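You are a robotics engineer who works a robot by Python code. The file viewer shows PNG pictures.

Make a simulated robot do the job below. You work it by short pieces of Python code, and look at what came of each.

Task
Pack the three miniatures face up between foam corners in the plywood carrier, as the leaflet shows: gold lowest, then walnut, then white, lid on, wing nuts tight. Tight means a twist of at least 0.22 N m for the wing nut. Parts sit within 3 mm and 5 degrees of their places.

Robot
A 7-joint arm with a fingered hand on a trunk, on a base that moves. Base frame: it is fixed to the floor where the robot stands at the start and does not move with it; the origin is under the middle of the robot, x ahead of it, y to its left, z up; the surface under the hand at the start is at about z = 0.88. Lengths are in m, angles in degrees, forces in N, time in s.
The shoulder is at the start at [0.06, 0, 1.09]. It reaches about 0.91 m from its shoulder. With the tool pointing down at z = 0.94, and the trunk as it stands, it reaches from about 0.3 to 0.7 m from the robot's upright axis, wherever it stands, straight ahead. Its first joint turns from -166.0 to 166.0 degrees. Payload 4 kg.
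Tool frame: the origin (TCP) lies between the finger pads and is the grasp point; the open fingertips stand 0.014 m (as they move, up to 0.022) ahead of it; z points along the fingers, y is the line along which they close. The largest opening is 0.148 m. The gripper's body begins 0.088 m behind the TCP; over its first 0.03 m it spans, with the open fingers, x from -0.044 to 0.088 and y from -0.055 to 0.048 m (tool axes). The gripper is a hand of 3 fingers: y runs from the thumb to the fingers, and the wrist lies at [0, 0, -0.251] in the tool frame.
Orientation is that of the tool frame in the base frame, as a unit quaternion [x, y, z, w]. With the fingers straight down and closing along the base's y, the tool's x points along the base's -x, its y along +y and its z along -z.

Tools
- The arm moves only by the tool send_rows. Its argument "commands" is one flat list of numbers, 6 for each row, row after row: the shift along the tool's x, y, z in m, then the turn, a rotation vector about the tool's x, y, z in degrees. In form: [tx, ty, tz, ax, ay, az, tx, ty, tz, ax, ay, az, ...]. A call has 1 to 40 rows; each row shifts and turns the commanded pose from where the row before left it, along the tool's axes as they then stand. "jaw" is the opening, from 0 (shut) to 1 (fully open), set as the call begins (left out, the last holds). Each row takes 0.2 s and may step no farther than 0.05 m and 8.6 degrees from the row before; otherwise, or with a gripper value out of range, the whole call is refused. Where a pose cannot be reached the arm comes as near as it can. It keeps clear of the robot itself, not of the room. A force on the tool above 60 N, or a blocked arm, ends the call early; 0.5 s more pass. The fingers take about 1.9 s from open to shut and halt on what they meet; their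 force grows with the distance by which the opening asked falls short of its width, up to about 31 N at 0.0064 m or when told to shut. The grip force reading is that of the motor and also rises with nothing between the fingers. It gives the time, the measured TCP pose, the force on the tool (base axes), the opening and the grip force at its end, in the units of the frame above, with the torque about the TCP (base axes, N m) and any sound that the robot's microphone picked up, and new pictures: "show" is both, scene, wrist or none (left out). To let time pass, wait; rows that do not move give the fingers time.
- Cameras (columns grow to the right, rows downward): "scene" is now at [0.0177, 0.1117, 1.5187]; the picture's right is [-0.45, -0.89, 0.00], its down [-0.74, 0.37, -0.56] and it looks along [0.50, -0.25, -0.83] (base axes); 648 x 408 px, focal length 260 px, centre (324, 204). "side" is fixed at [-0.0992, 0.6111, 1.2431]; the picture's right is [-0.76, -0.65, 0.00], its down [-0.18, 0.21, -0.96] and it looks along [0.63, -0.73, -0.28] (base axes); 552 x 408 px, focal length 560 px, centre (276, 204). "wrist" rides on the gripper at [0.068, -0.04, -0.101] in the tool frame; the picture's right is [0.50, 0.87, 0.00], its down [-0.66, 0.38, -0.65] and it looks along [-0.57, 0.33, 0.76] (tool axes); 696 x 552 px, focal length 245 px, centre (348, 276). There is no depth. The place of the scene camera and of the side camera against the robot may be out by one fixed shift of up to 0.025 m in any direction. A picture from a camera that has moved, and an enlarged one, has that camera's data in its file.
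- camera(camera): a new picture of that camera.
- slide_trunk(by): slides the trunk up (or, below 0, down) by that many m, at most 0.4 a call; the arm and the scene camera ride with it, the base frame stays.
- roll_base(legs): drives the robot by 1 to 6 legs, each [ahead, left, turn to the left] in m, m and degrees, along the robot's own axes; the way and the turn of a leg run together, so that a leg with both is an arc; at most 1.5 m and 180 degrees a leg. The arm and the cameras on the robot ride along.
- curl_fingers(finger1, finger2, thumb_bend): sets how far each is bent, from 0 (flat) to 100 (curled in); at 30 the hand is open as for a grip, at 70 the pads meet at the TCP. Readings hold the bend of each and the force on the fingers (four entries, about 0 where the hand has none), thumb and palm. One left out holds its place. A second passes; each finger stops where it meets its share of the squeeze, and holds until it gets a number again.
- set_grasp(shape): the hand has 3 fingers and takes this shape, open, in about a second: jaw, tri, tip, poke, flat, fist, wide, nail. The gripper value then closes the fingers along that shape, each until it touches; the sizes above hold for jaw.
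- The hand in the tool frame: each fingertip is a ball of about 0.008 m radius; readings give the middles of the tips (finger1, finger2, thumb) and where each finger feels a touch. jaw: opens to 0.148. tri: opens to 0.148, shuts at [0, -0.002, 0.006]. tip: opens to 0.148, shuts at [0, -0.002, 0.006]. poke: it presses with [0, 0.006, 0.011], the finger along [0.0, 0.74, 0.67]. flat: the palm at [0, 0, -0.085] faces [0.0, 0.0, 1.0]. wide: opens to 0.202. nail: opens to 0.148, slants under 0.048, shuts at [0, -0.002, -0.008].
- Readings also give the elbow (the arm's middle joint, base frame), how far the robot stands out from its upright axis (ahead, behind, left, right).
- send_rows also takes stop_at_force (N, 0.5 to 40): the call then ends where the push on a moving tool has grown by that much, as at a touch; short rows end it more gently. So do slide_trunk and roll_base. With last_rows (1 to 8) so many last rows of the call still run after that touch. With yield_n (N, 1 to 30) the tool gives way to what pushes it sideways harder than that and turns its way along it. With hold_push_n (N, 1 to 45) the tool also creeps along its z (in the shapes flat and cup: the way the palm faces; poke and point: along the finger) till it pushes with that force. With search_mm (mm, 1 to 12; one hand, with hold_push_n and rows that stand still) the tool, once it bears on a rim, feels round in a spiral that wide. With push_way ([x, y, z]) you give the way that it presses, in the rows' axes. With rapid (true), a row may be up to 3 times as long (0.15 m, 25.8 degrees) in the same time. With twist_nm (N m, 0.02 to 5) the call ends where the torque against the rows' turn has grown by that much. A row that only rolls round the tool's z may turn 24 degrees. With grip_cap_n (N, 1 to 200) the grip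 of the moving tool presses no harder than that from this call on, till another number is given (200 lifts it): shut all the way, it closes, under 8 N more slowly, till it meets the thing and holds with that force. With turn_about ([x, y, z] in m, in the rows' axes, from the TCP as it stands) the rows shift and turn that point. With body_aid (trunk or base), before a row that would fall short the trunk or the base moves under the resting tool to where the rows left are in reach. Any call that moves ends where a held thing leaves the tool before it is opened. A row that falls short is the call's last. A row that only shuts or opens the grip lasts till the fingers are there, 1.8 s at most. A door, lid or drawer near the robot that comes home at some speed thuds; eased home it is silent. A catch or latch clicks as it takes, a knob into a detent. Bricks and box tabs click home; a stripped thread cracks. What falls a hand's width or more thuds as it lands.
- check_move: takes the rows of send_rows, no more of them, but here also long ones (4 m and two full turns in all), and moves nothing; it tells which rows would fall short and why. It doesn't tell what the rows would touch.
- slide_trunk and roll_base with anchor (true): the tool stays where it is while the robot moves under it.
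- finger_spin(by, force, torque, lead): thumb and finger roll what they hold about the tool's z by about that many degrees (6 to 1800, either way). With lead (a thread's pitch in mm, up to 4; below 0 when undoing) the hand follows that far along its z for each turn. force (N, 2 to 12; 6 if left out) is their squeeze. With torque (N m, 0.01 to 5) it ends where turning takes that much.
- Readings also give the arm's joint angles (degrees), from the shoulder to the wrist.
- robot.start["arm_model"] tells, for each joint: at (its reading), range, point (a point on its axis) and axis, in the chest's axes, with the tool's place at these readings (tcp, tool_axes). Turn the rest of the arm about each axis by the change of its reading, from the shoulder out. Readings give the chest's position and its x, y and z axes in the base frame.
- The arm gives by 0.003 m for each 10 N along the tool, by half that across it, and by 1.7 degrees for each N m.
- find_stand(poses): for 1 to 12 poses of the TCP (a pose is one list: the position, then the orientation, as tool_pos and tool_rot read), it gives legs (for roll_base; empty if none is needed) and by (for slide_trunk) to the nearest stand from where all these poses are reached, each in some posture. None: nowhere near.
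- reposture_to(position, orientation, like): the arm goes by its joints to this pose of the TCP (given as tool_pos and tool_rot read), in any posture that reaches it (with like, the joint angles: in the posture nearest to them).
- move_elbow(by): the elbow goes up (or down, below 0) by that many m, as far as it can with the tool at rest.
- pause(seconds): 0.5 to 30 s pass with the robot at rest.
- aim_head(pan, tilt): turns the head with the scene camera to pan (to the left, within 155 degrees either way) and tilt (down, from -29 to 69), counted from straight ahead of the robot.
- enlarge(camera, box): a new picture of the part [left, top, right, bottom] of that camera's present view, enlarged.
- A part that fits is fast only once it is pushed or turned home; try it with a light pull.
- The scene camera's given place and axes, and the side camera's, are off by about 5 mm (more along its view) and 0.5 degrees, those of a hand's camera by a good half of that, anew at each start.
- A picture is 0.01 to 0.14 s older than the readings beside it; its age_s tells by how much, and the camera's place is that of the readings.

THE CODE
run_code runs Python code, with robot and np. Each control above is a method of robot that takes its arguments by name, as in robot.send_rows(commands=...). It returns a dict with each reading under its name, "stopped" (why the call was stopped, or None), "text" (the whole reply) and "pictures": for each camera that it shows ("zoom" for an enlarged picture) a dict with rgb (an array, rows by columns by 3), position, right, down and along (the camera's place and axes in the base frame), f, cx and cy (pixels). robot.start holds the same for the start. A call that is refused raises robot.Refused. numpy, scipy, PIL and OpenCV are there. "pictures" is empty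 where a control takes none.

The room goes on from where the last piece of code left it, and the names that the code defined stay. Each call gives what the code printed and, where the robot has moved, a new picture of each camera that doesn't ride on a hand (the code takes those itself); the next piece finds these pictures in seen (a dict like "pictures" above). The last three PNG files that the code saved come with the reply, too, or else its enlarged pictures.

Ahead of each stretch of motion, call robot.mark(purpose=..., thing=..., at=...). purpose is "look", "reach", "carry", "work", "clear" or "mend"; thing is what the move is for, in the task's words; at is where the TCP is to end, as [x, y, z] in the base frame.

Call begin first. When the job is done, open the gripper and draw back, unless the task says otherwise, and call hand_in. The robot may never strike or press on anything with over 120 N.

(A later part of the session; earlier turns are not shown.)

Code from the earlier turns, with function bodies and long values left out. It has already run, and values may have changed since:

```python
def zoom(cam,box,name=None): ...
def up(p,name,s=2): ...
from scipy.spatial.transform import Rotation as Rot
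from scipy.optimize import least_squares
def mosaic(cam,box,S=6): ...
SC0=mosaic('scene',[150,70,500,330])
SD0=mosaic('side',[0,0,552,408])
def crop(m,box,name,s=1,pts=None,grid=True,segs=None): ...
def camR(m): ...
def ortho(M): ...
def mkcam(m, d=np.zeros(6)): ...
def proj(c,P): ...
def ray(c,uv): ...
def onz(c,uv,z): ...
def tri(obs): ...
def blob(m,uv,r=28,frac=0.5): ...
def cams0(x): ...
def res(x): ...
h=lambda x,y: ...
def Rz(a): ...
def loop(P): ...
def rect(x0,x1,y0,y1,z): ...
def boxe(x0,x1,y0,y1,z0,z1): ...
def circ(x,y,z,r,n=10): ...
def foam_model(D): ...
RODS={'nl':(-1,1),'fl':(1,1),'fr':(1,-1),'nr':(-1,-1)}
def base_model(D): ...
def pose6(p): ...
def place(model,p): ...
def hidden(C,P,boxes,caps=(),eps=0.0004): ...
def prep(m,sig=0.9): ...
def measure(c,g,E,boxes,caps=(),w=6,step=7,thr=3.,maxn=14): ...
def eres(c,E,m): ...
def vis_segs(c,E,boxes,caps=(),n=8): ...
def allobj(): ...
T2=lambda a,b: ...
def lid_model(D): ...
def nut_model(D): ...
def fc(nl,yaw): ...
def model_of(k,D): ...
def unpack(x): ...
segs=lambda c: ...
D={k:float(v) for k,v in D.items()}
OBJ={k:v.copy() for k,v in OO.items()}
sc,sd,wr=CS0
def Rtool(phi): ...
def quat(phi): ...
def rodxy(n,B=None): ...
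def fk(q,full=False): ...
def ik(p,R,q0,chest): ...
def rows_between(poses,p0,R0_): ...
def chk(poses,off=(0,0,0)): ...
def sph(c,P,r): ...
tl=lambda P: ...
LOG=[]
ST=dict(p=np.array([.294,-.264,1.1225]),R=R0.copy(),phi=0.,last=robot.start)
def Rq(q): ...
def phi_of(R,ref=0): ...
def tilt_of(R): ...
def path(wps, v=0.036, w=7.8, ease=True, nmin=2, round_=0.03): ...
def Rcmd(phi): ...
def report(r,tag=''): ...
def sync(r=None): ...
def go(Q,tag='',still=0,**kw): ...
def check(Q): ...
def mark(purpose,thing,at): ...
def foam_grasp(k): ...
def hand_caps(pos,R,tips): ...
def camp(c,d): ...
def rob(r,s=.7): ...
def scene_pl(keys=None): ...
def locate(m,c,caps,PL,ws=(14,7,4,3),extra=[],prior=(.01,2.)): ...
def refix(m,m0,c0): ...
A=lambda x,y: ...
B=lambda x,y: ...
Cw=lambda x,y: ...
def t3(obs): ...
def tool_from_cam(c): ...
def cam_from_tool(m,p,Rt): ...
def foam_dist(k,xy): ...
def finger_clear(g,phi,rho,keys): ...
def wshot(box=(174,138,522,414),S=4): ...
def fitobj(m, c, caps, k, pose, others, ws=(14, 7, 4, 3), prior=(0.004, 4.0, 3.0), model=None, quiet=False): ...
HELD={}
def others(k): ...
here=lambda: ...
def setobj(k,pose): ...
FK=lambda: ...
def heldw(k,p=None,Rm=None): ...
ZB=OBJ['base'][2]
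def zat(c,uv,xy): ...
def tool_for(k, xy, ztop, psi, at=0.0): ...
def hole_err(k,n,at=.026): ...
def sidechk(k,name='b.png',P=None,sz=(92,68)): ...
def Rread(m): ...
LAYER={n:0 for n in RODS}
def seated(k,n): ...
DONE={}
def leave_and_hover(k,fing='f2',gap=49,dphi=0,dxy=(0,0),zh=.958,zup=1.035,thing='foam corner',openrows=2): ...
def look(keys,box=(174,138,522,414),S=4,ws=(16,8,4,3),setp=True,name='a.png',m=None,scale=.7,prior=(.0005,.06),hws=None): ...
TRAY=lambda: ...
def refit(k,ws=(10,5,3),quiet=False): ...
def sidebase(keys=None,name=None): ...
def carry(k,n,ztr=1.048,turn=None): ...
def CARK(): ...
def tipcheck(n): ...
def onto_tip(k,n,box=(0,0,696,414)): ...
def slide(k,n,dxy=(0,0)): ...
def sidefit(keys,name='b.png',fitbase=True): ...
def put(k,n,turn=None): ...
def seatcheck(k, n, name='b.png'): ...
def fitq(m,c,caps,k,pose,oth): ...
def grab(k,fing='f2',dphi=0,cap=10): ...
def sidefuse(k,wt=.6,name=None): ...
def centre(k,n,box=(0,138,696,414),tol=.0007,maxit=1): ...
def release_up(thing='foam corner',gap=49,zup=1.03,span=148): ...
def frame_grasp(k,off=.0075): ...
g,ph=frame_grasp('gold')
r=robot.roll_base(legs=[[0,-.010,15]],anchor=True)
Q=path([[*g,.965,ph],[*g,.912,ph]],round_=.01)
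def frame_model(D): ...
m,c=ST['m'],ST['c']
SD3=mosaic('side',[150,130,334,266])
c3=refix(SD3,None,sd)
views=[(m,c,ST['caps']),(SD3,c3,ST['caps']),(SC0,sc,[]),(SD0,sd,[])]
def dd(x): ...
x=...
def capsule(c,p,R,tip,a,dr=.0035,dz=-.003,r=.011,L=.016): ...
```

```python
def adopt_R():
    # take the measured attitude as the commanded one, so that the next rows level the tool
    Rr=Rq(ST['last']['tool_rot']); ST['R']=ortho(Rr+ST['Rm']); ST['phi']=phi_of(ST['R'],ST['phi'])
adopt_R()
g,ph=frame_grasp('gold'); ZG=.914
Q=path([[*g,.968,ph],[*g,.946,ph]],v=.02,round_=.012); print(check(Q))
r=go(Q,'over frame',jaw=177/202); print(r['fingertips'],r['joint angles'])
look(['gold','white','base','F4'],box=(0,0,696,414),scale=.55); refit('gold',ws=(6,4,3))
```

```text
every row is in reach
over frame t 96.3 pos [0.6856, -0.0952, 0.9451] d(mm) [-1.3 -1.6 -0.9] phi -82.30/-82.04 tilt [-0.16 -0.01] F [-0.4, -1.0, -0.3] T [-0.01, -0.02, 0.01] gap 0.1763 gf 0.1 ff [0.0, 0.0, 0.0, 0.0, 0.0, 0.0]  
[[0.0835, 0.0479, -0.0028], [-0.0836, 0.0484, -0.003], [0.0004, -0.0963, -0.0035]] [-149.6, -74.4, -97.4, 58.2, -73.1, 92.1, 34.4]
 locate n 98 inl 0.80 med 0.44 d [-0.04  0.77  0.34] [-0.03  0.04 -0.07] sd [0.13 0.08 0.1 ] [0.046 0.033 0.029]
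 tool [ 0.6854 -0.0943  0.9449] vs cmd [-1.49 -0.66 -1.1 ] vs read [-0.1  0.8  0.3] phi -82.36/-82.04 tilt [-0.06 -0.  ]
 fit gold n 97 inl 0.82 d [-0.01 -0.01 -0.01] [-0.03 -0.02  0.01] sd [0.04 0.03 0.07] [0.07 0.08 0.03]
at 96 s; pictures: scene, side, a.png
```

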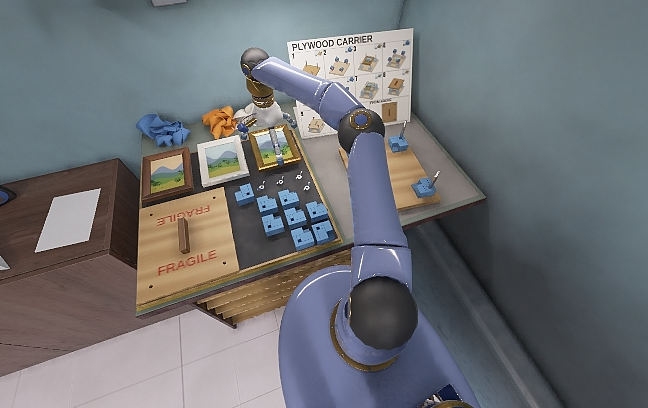

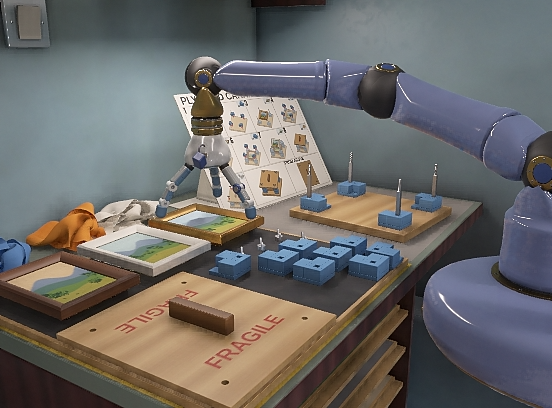

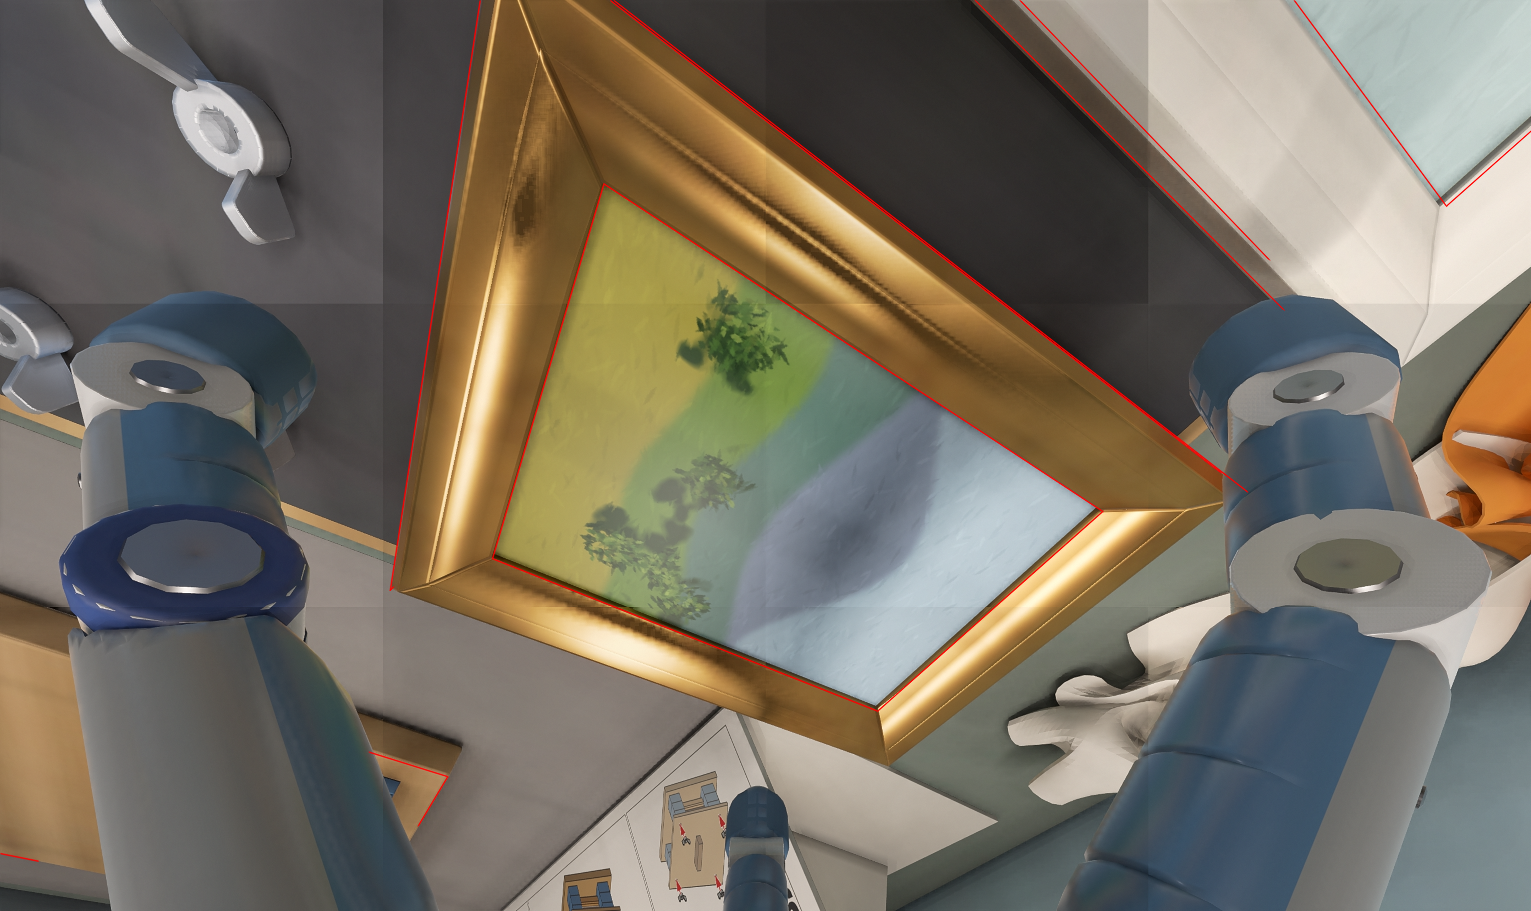

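```python
g,ph=frame_grasp('gold'); z0=ST['p'][2]
r=go([np.r_[g,z,ph] for z in np.r_[z0-.003,np.linspace(z0-.008,ZG+.002,6),ZG]],'down',stop_at_force=3)
if not r['stopped']:
    r=go([here()],'close',jaw=0,grip_cap_n=14); print(r['fingertips'],r.get('touch'))
    R_,t_=pose6(OBJ['gold']); Rt=Rcmd(ph); HELD['gold']=(Rt.T@R_,Rt.T@(t_-np.r_[g,ZG]))
    look(['white','base','F4','N1','N2'],box=(0,0,696,414),scale=.5); print(heldw('gold')[:3])
    p_=zoom('side',[140,170,278,272]);up(p_,'b.png')
```

```text
down t 98.4 pos [0.6888, -0.093, 0.9148] d(mm) [1.9 0.6 0.8] phi -82.30/-82.04 tilt [-0.16 -0.01] F [-0.5, -0.1, 0.4] T [0.0, 0.0, 0.0] gap 0.1763 gf 0.0 ff [0.0, 0.0, 0.1, 0.1, 0.0, 0.0]  
close t 99.5 pos [0.6888, -0.0928, 0.9152] d(mm) [1.9 0.8 1.2] phi -82.30/-82.04 tilt [-0.16 -0.01] F [-0.2, -0.4, 2.7] T [-0.1, 0.0, 0.03] gap 0.165 gf 13.2 ff [6.4, 6.5, 0.1, 0.0, 5.9, 0.0]  
[[0.0758, 0.0428, 0.0031], [-0.0798, 0.0443, 0.0008], [-0.0002, -0.0914, 0.0009]] [[0.0691, 0.0412, -0.0065], [-0.0709, 0.0433, -0.0068], [-0.0002, -0.084, -0.0071]]
 fit gold n 80 inl 0.86 d [-1.04 -1.35 -0.99] [-0.14  0.12  0.35] sd [0.04 0.03 0.04] [0.06 0.07 0.03]
 locate n 51 inl 0.67 med 0.65 d [-0.3   0.93  0.14] [-0.01  0.04 -0.04] sd [0.23 0.11 0.31] [0.054 0.041 0.042]
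 tool [ 0.6883 -0.0922  0.9156] vs cmd [1.41 1.4  1.57] vs read [-0.4  0.9  0.1] phi -82.39/-82.04 tilt [-0.19 -0.07]
(array([ 0.6947, -0.0926,  0.9114]), np.float64(7.958997487743964), array([-0.3328,  0.0542]))
at 99 s; pictures: scene, side, a.png, b.png
```

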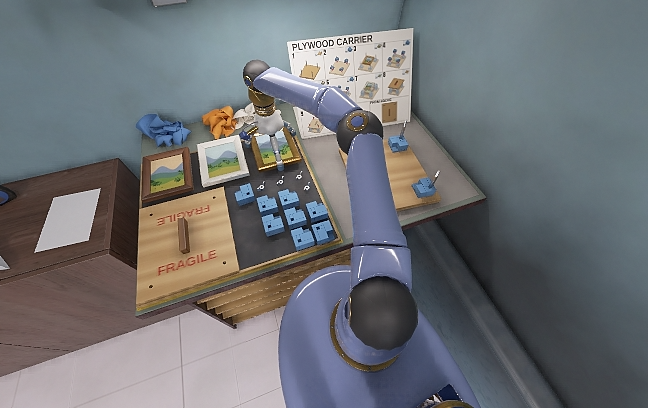

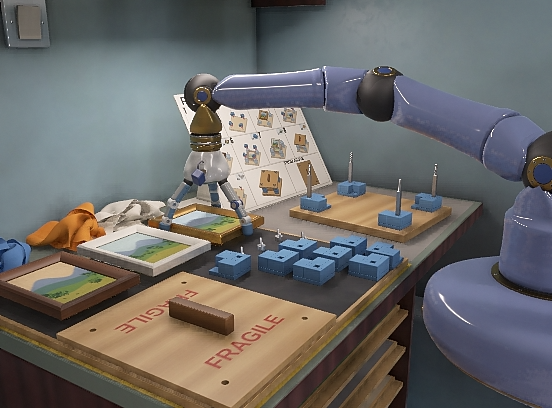

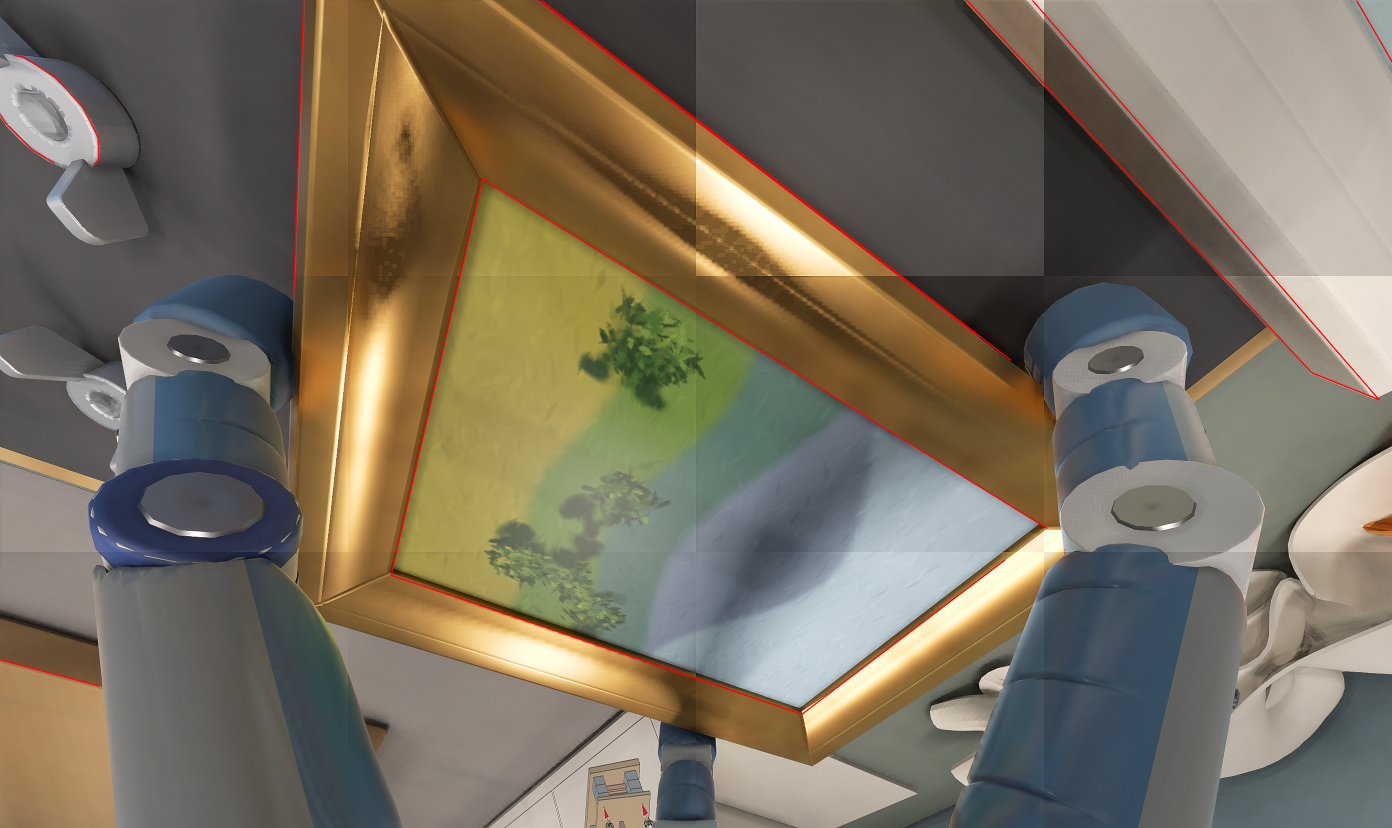

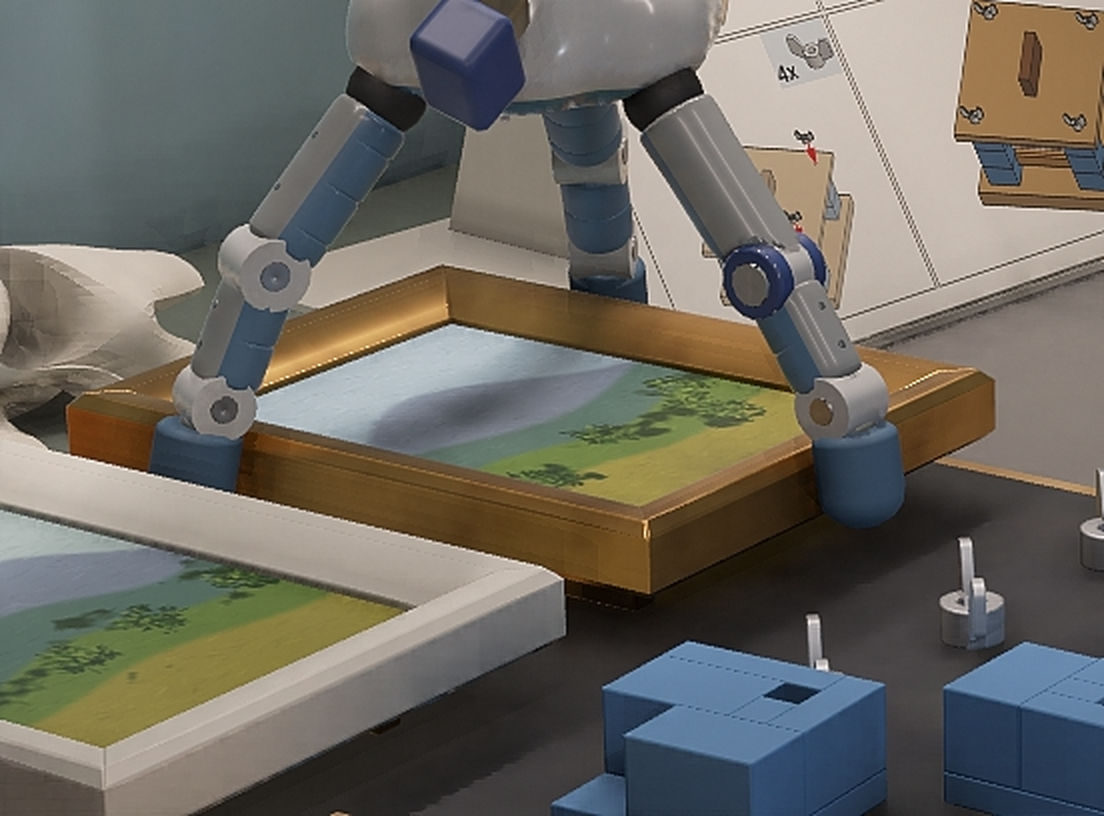

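```python
mark('carry','gold miniature',[OBJ['base'][0]-.007,OBJ['base'][1],.911])
p=ST['p'].copy()
r=go([np.r_[p[:2],z,ST['phi']] for z in (p[2]+.003,p[2]+.009,p[2]+.017,p[2]+.024,p[2]+.028)],'lift'); print(r['fingertips'],r.get('touch'))
look(['white','base','F4','N1','N2'],box=(0,0,696,414),scale=.5); print(heldw('gold')[:3])
```

```text
lift t 101.0 pos [0.687, -0.0944, 0.9427] d(mm) [-1.3 -2.2 -0.9] phi -82.30/-82.04 tilt [-0.09  0.08] F [-0.1, -0.1, -1.9] T [0.0, 0.02, -0.01] gap 0.1603 gf 13.4 ff [14.3, 14.2, 0.0, 0.1, 6.1, 0.0]  
[[0.0753, 0.0406, 0.0027], [-0.0768, 0.0422, 0.0018], [-0.0008, -0.0839, 0.0027]] [[0.0692, 0.0413, -0.0047], [-0.0707, 0.0421, -0.0028], [-0.0002, -0.0778, -0.003]]
 fit gold n 76 inl 0.76 d [ 5.23  1.12 -3.29] [0.45 0.3  0.23] sd [0.04 0.03 0.06] [0.08 0.08 0.03]
 locate n 83 inl 0.66 med 0.74 d [ 0.55  0.83 -0.13] [ 0.03 -0.06 -0.03] sd [0.17 0.06 0.07] [0.045 0.028 0.024]
 tool [ 0.6878 -0.0937  0.9424] vs cmd [-0.55 -1.48 -1.12] vs read [ 0.7  0.9 -0.1] phi -82.34/-82.04 tilt [ 0.05 -0.1 ]
(array([ 0.6994, -0.0929,  0.935 ]), np.float64(8.23751650901173), array([0.3506, 0.3301]))
at 101 s; pictures: scene, side, a.png
```

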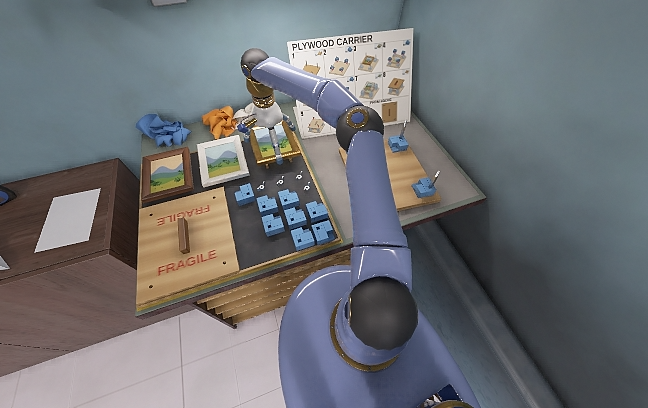

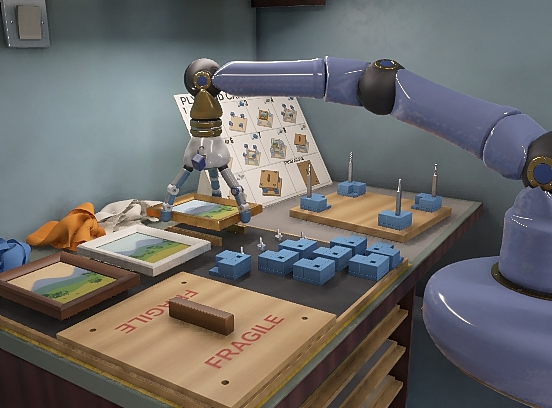

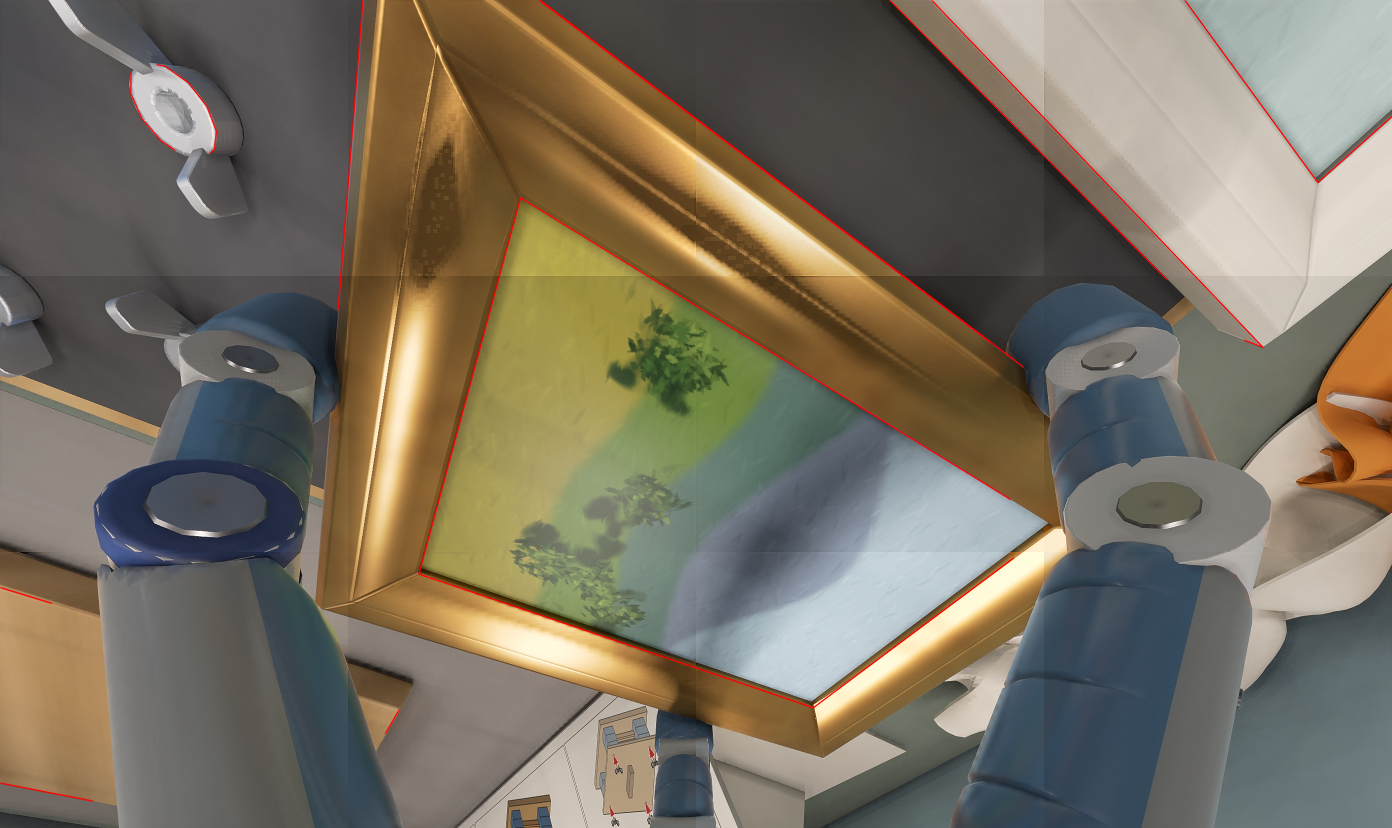

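```python
h0=HELD['gold'][1].copy()
r=robot.pause(seconds=1); report(r,'pause'); print(r['fingertips'],r.get('touch'))
look(['white','base','F4','N1','N2'],box=(0,0,696,414),name=None,ws=(8,4,3),setp=False); print(heldw('gold')[:3],(HELD['gold'][1]-h0)*1e3)
p_=zoom('side',[135,160,273,262]);up(p_,'b.png')
```

```text
pause t 102.0 pos [0.687, -0.0945, 0.9425] d(mm) [-0.8 -0.8  0.1] phi -82.30/-82.04 tilt [-0.09  0.08] F [-0.2, 0.4, -1.5] T [0.0, 0.02, 0.0] gap 0.1608 gf 13.8 ff [15.2, 15.2, 0.1, 0.1, 3.7, 0.0]  
[[0.0753, 0.0424, 0.003], [-0.0763, 0.0428, 0.0019], [-0.0008, -0.0839, 0.0027]] [[0.0694, 0.0423, -0.0053], [-0.0713, 0.042, -0.0031], [-0.0003, -0.0784, -0.0018]]
 fit gold n 76 inl 0.82 d [0.44 0.09 0.07] [-0.04  0.03 -0.02] sd [0.04 0.03 0.06] [0.07 0.08 0.04]
 locate n 83 inl 0.64 med 0.76 d [ 0.52  0.81 -0.14] [ 0.03 -0.05 -0.02] sd [0.17 0.06 0.07] [0.045 0.028 0.024]
 tool [ 0.6878 -0.0938  0.9423] vs cmd [-0.01 -0.1  -0.19] vs read [ 0.6  0.9 -0.1] phi -82.35/-82.04 tilt [ 0.01 -0.08]
(array([ 0.6998, -0.0929,  0.9349]), np.float64(8.215897944677224), array([0.2723, 0.3732])) [ 0.0289  0.4492 -0.0681]
at 102 s; pictures: scene, side, b.png
```

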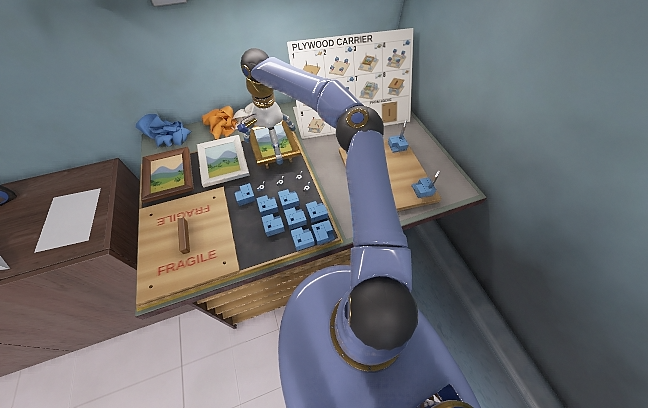

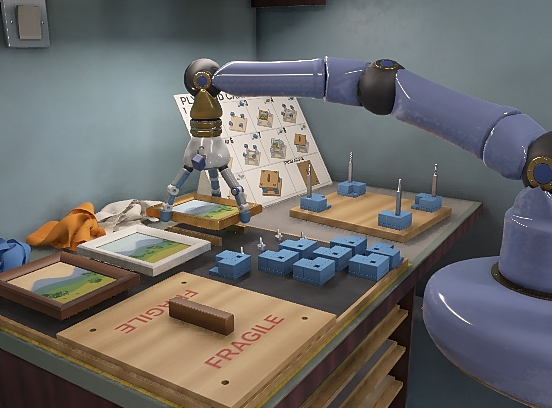

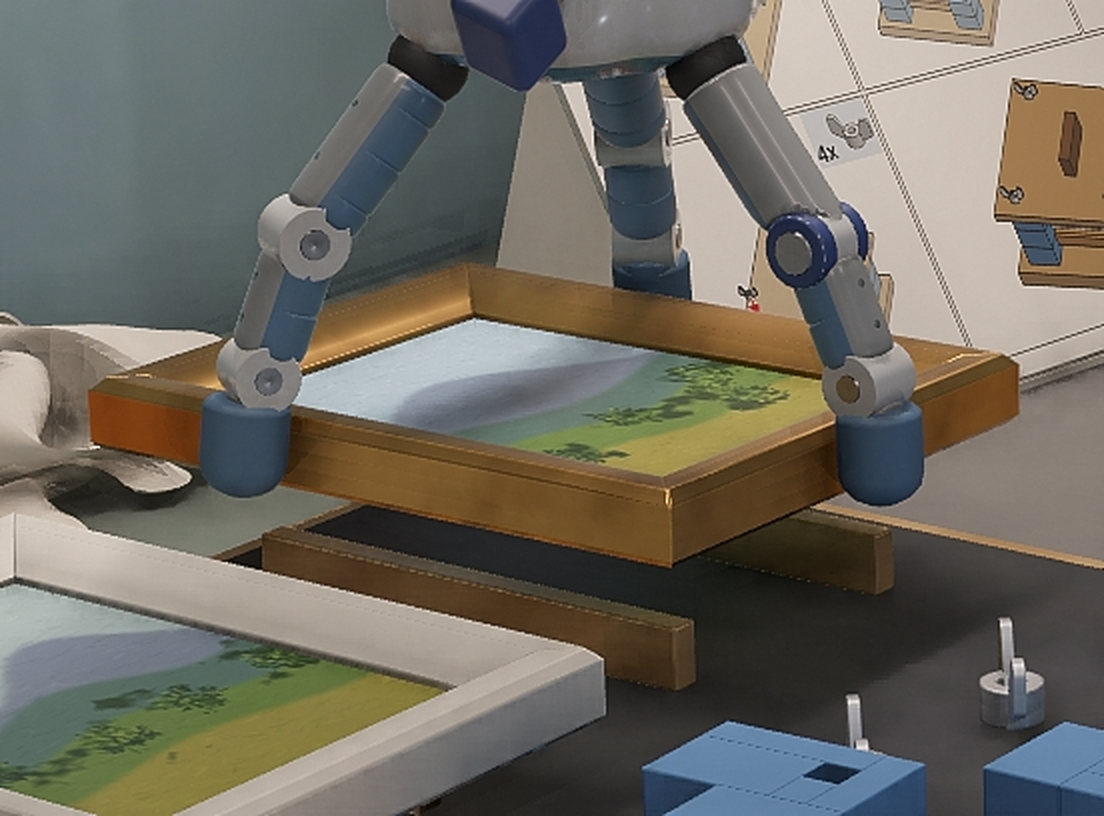

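```python
def frame_fit(keys):
    # pose of the frame that leaves the widest gap to the notch walls of these corners
    from scipy.optimize import linprog
    B=OBJ['base']; Rb=Rz(B[3])[:2,:2]; A=[];b=[]
    for k in keys:
        o=OBJ[k]; Q=Rz(o[3]-45)[:2,:2]; sx,sy=RODS[DONE[k]]
        for q in ((.017,.019),(.017,.036),(.019,.017),(.036,.017)):
            w=Rb.T@(o[:2]+Q@np.array(q)-B[:2]); ax=0 if abs(abs(w[0])-.091)<abs(abs(w[1])-.071) else 1
            ax=0 if (abs(w[0])-.09)>(abs(w[1])-.07) else 1
            if ax==0: A.append([sx,0,-sx*w[1],1]); b.append(abs(w[0])-.09)
            else: A.append([0,sy,sy*w[0],1]); b.append(abs(w[1])-.07)
    A=np.array(A);b=np.array(b)
    from scipy.optimize import minimize
    s=minimize(lambda x:np.log(np.exp(-(b*1e3-A[:,:3]@(x*[1,1,17.45]))/.15).sum()),np.zeros(3))
    x=s.x; gap=(b*1e3-A[:,:3]@(x*[1,1,17.45])); print(' best frame offset',np.round(x,2),'least gap %.2f mm'%gap.min())
    return B[:2]+Rb@x[:2]*1e-3,B[3]+x[2]
TOPF=lambda:[k for k in DONE if k[0]=='F' and abs(OBJ[k][2]-ZB-.026*LAYER[DONE[k]])<.004]
fxy,fyaw=frame_fit(TOPF())
def carry_frame(k,wps):
    ztop=ZB+.026*LAYER['nl']
    T=tool_for(k,fxy,ztop+.009,fyaw); p=ST['p']
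    Q=path(wps+[[T[0],T[1],1.036,T[3]],[T[0],T[1],max(T[2]+.012,.99),T[3]],T],v=.03,round_=.03); c=check(Q); print(len(Q),c)
    if 'every row' not in c: return None
    r=go(Q,'carry'); print(r['fingertips'],r['joint angles']); return r
def frame_err(k):
    tw,yaw,tl_,Rw=heldw(k); print(' frame err',np.round((tw[:2]-fxy)*1e3,2),'yaw %.2f'%(yaw-fyaw),'tilt',np.round(tl_,2),'bottom over base %.1f'%((tw[2]-ZB)*1e3))
p=ST['p']
r=carry_frame('gold',[[p[0]-.02,p[1],.985,ST['phi']],[.585,-.15,1.036,-85]])
if r:
    look(['base']+TOPF(),box=(0,0,696,414),scale=.55); frame_err('gold')
    m=mosaic('side',[280,140,464,276]); c=refix(m,None,sd); tw,yaw,tl_,Rw=heldw('gold')
    fitobj(m,c,ST['caps'],'gold',(Rw,tw),others('gold'),ws=(5,3),prior=(.001,1,1))
    E,Bx=place(model_of('gold',D),(Rw,tw)); crop(m,[0,0,9999,9999],'b.png',1.2,segs=vis_segs(c,E,Bx+others('gold'),ST['caps']),grid=False)
```

```text
best frame offset [ 0.34 -0.08  0.48] least gap 0.48 mm
20 every row is in reach
carry t 104.1 pos [0.5818, -0.172, 1.0361] d(mm) [ 67.1 262.4  93.4] phi -85.06/-87.54 tilt [ 0.08 -0.08] F [-0.9, -0.5, -1.7] T [0.02, 0.05, 0.0] gap 0.1409 gf 13.6 ff [11.9, 11.6, 0.1, 0.0, 0.0, 0.1] STOP stopped in row 9: the held thing left the tool; the commanded pose is now the measured one
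[[0.0747, 0.0357, 0.0025], [-0.0764, 0.037, 0.0032], [0.0003, -0.074, 0.0073]] [-124.5, -58.1, -90.7, 88.3, -58.2, 90.3, 42.8]
 fit gold n 23 inl 0.70 d [1.05 0.07 1.89] [ 0.45  0.74 -0.21] sd [0.2  0.06 0.21] [0.2  0.27 0.07]
 locate n 147 inl 0.95 med 0.27 d [ 0.24  0.03 -0.1 ] [-0.01 -0.04 -0.02] sd [0.34 0.39 0.32] [0.04  0.044 0.046]
 tool [ 0.5815 -0.172   1.0353] vs cmd [ 66.86 262.3   92.59] vs read [ 0.3  0.1 -0.1] phi -85.19/-87.54 tilt [ 0.26 -0.08]
 frame err [ 67.91 262.96] yaw 2.46 tilt [0.99 1.1 ] bottom over base 129.5
 fit gold n 12 inl 0.75 d [0.2  0.   0.57] [-0.37  0.02 -0.31] sd [0.9  0.9  0.44] [0.32 0.37 0.41]
at 115 s; pictures: scene, side, a.png, b.png
```

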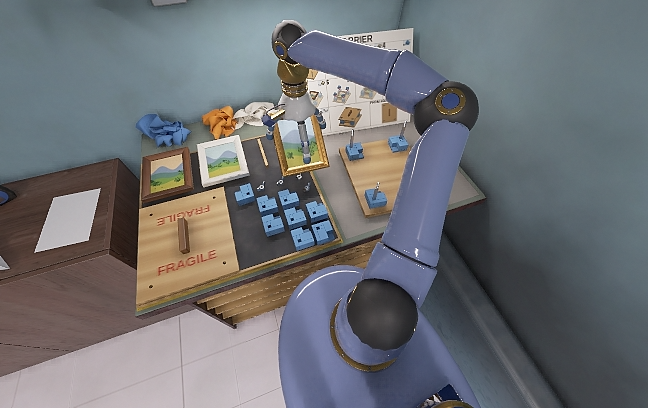

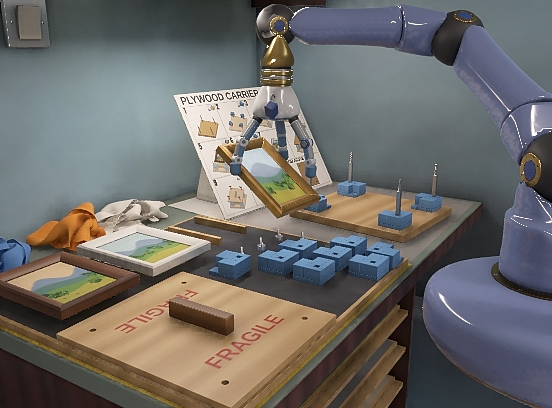

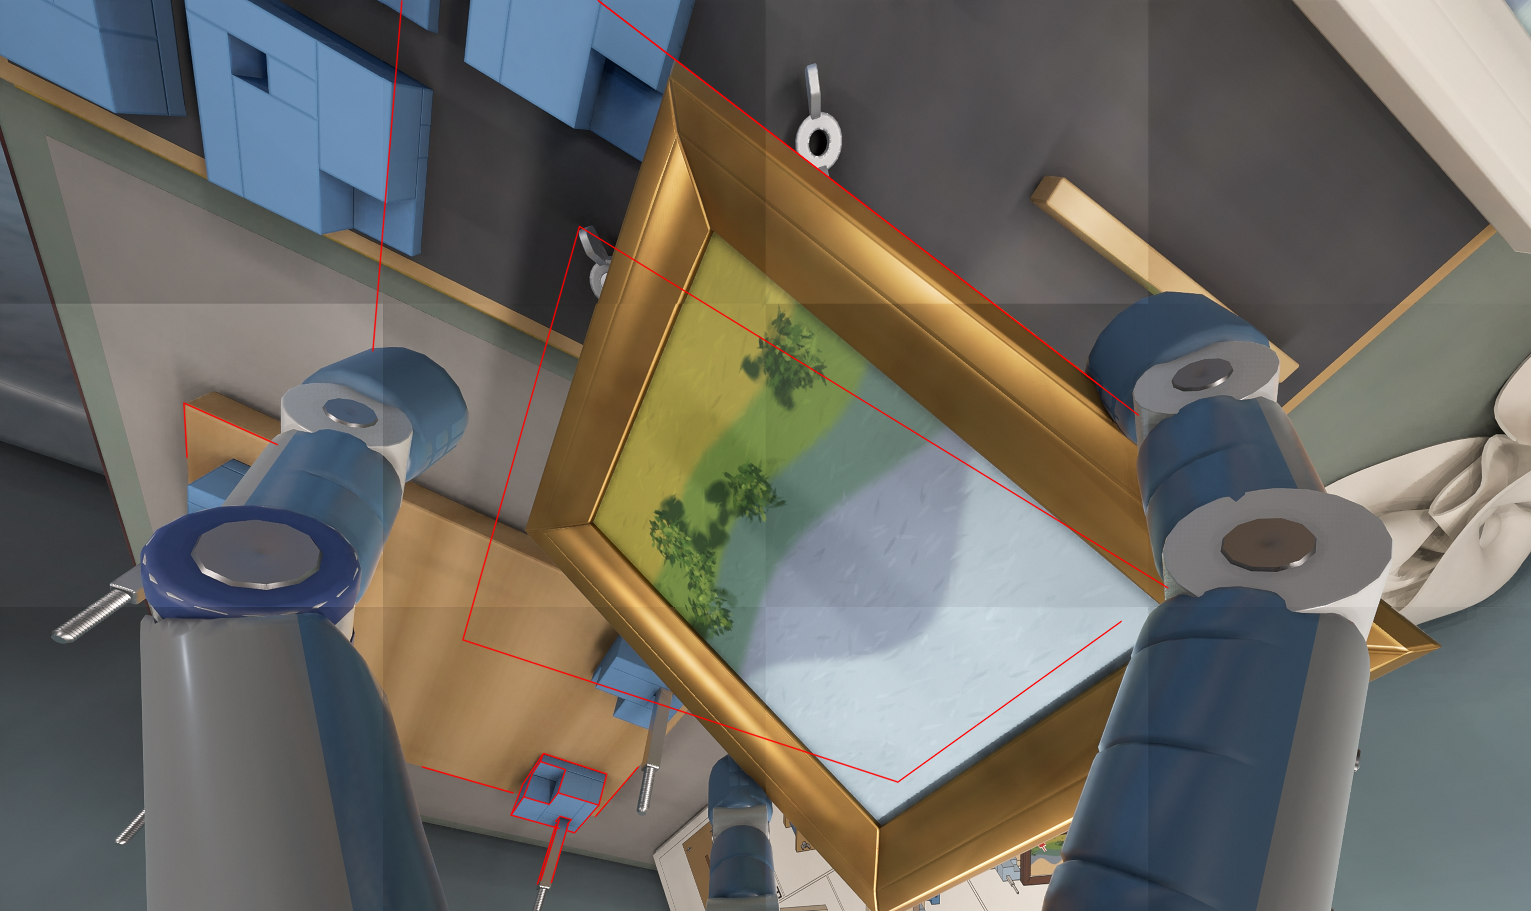

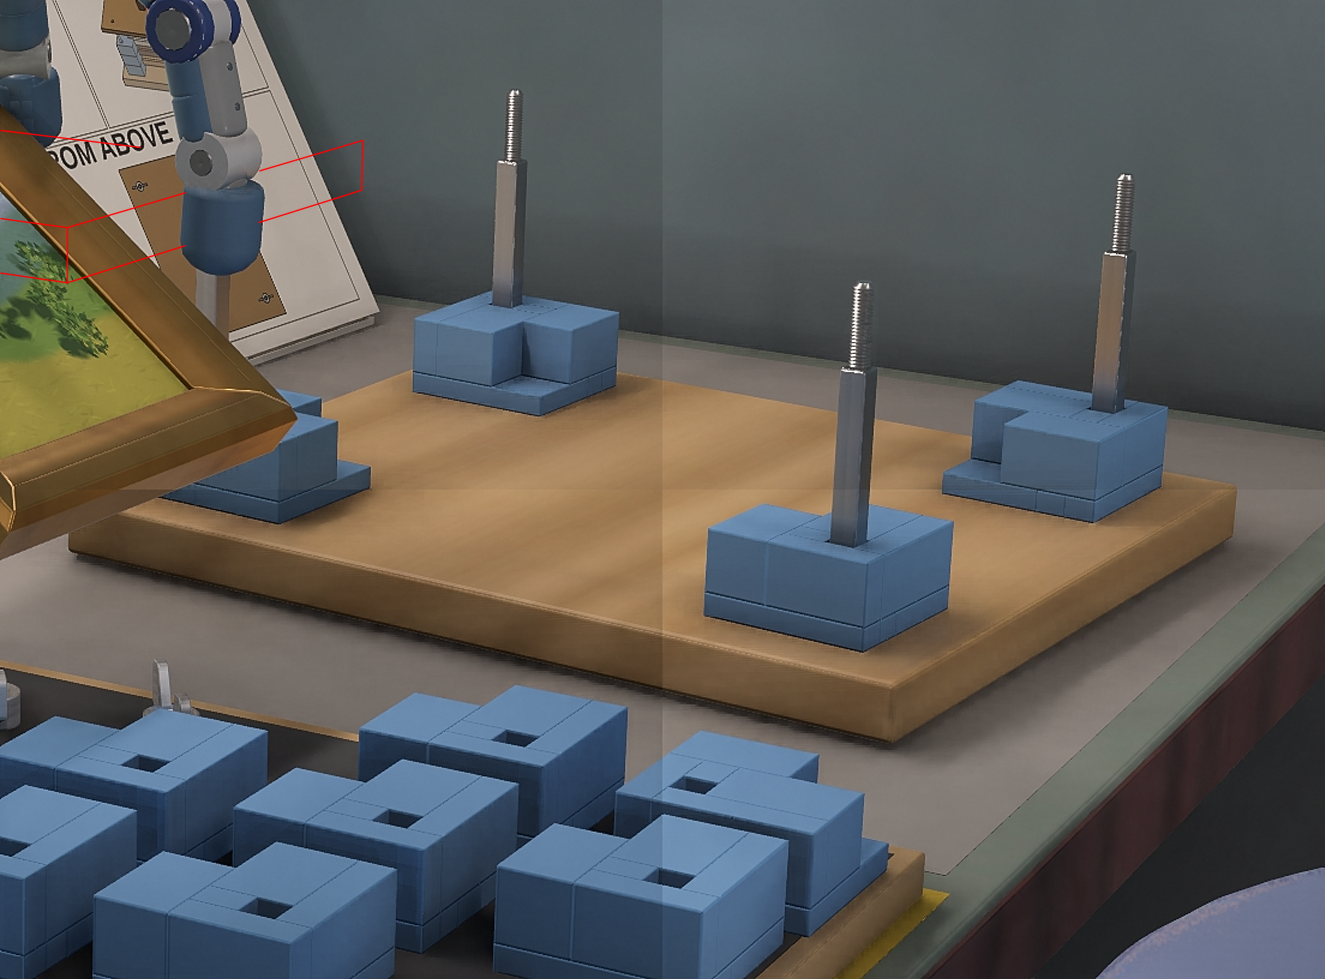

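```python
ST['phi']=phi_of(ST['Rm'],-85); ST['R']=ST['Rm'].copy()
mz=zoom('side',[200,120,338,222]); cz=refix(mz,None,sd)
rw=robot.camera(camera='wrist'); mw=rw['pictures']['wrist']; cw=cam_from_tool(mw,ST['pm'],ST['Rm'])
Rh0=Rcmd(-82.04).T@Rz(7.96); th0=np.array([.0,.0125,.0074])
def hang(a,sh=0):
    Rr=Rot.from_rotvec([np.radians(a),0,0]).as_matrix(); piv=np.array([0,.040,.0])
    return ST['Rm']@Rr@Rh0, ST['pm']+ST['Rm']@(piv+Rr@(th0+[0,sh,0]-piv))
md=model_of('gold',D); best=[]
for a in range(-50,-20,2):
  for sh in (0,.004,.008,.012):
    E,Bx=place(md,hang(a,sh)); mm=measure(ST['c'],prep(ST['m']),E,Bx,ST['caps'],w=10)
    best.append((0 if mm is None else int(np.sum(abs(eres(ST['c'],E,mm))<8)),a,sh))
best.sort(reverse=True); print(best[:4])
ps=fitobj(ST['m'],ST['c'],ST['caps'],'gold',hang(*best[0][1:]),[],ws=(25,14,7,4),prior=(.01,5,8))
E,Bx=place(md,ps)
crop(mz,[0,0,999,999],'a.png',2,segs=vis_segs(cz,E,Bx),grid=False); crop(mw,[0,0,999,999],'b.png',1.6,segs=vis_segs(cw,E,Bx),grid=False)
print(ps[1],np.degrees(Rot.from_matrix(ps[0]).as_rotvec()),E[:4,0]); print(rw['text'])
c=refix(p_,None,sd); print('rails',[onz(c,np.array(q)/2,.9108) for q in ((262,535),(675,630),(695,620),(875,533),(892,526),(820,508))])
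```

```text
[(62, -34, 0), (61, -36, 0), (57, -32, 0.012), (57, -38, 0)]
 fit gold n 98 inl 0.66 d [-0.5  -0.34 -5.61] [ 1.42 -1.73  0.78] sd [0.13 0.04 0.08] [0.1  0.15 0.08]
[ 0.6023 -0.1705  1.0082] [  3.2146 -35.8475   4.9645] [[ 0.5365 -0.2459  0.9535]
 [ 0.6818 -0.2344  1.0592]
 [ 0.6681 -0.0951  1.0629]
 [ 0.5228 -0.1066  0.9572]]
taken
rails [array([ 0.7465, -0.036 ,  0.9108]), array([ 0.6194, -0.0542,  0.9108]), array([ 0.6208, -0.0619,  0.9108]), array([ 0.6328, -0.1349,  0.9108]), array([ 0.6333, -0.1416,  0.9108]), array([ 0.6568, -0.1402,  0.9108])]
at 117 s; pictures: a.png, b.png
```

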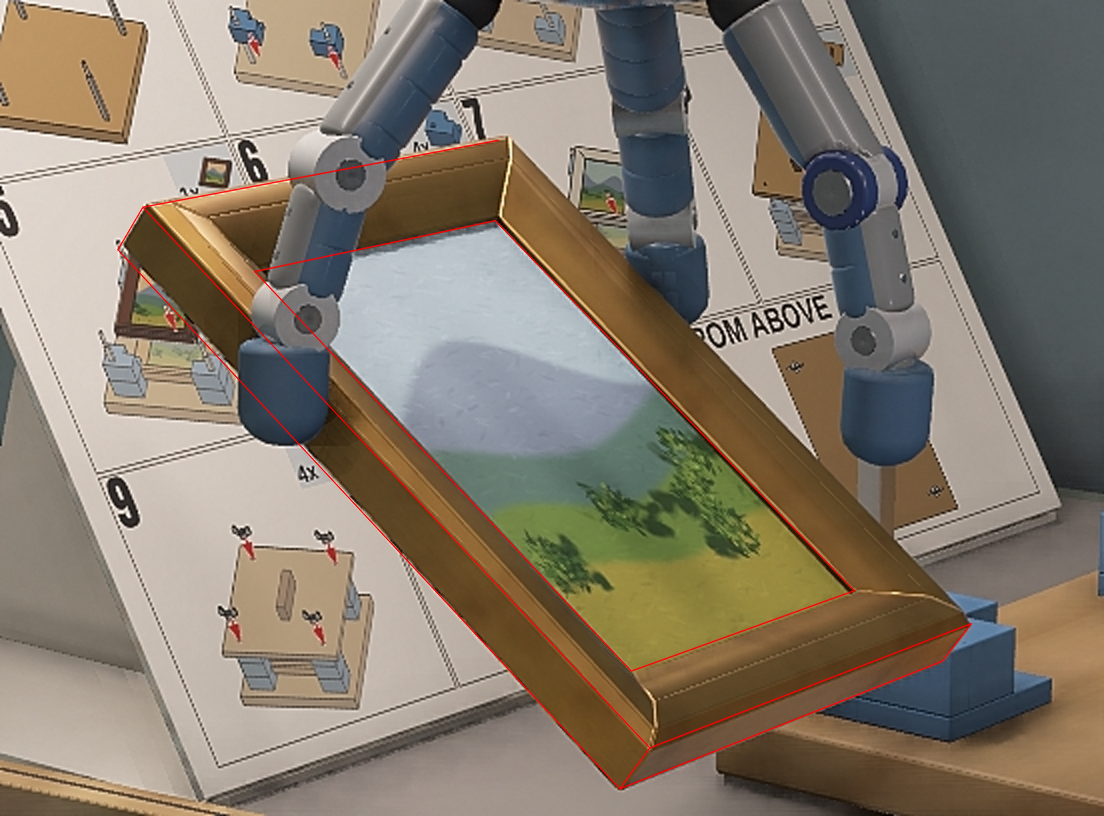

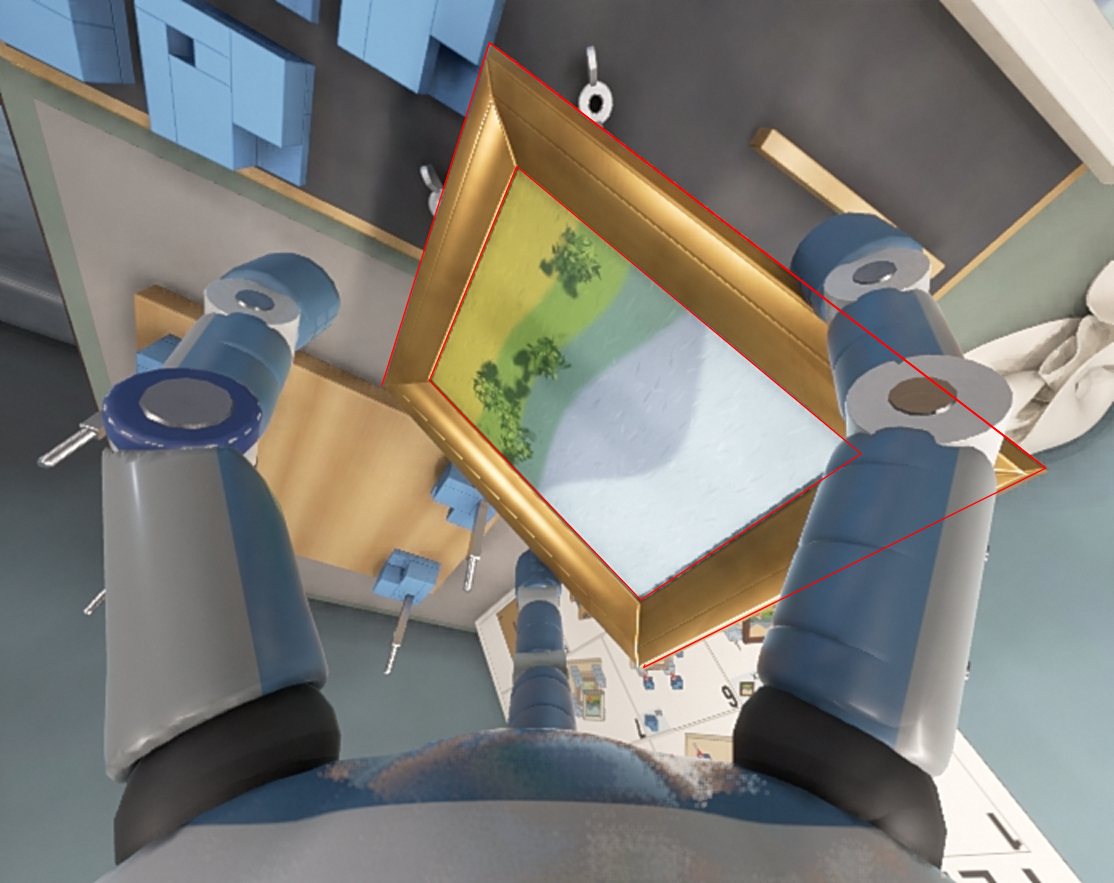

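```python
HELD['gold']=(ST['Rm'].T@ps[0],ST['Rm'].T@(ps[1]-ST['pm']))
Rh,th=HELD['gold']; piv=np.array([0,.038,.001]); pl=Rh.T@(piv-th); print('pivot in frame',pl*1e3, 'x axis',Rh[:,0])
GOLD0=np.array([.6943,-.0926,.9108,7.96]); ex=Rz(7.96)[:,0]
ph=7.96-90-.4
cen=GOLD0[:3]+ex*.022
pw=cen+Rz(7.96)@pl; Tf=pw-Rcmd(ph)@piv; print('final tcp',Tf)
mark('mend','gold miniature',Tf)
Q=path([[.62,-.112,1.03,ph],[Tf[0],Tf[1],1.015,ph],[Tf[0],Tf[1],1.003,ph]],v=.016,round_=.02); c=check(np.r_[Q,[np.r_[Tf,ph]]]); print(len(Q),c)
if 'every row' in c:
    r=go(Q,'back'); print(r['fingertips'],r['joint angles'])
    if not r['stopped']:
        r=go([np.r_[Tf[:2],z,ph] for z in np.linspace(1.000,Tf[2]+.038,12)],'lower',stop_at_force=5); print(r['fingertips'],r.get('touch'))
    p_=zoom('side',[135,160,273,262]);up(p_,'b.png')
```

```text
pivot in frame [29.2365  0.6522 11.0889] x axis [-0.0014  0.8107 -0.5855]
final tcp [ 0.7073 -0.0899  0.9229]
13 every row is in reach
back t 121.4 pos [0.7068, -0.0896, 1.0027] d(mm) [-0.5  0.3 -0.3] phi -82.30/-82.44 tilt [-0.16 -0.01] F [-0.1, 0.3, -2.5] T [0.01, 0.04, -0.01] gap 0.1405 gf 14.2 ff [12.1, 11.6, 0.0, 0.1, 0.0, 0.0]  
[[0.0751, 0.0363, 0.0041], [-0.0764, 0.037, 0.0032], [0.0003, -0.074, 0.0073]] [-158.9, -69.4, -103.9, 39.5, -66.6, 97.5, 24.7]
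lower t 125.3 pos [0.7067, -0.0907, 0.9627] d(mm) [-0.6 -0.8  1.8] phi -82.30/-82.44 tilt [-0.16 -0.01] F [0.4, -0.2, -0.6] T [-0.05, 0.07, 0.02] gap 0.1405 gf 13.3 ff [11.8, 11.8, 0.1, 0.0, 0.1, 0.0]  
[[0.0751, 0.0363, 0.0041], [-0.0756, 0.0361, 0.0037], [0.0003, -0.074, 0.0073]] [[0.0686, 0.0365, -0.0016], [-0.0716, 0.0375, 0.0007], None]
at 126 s; pictures: scene, side, b.png
```

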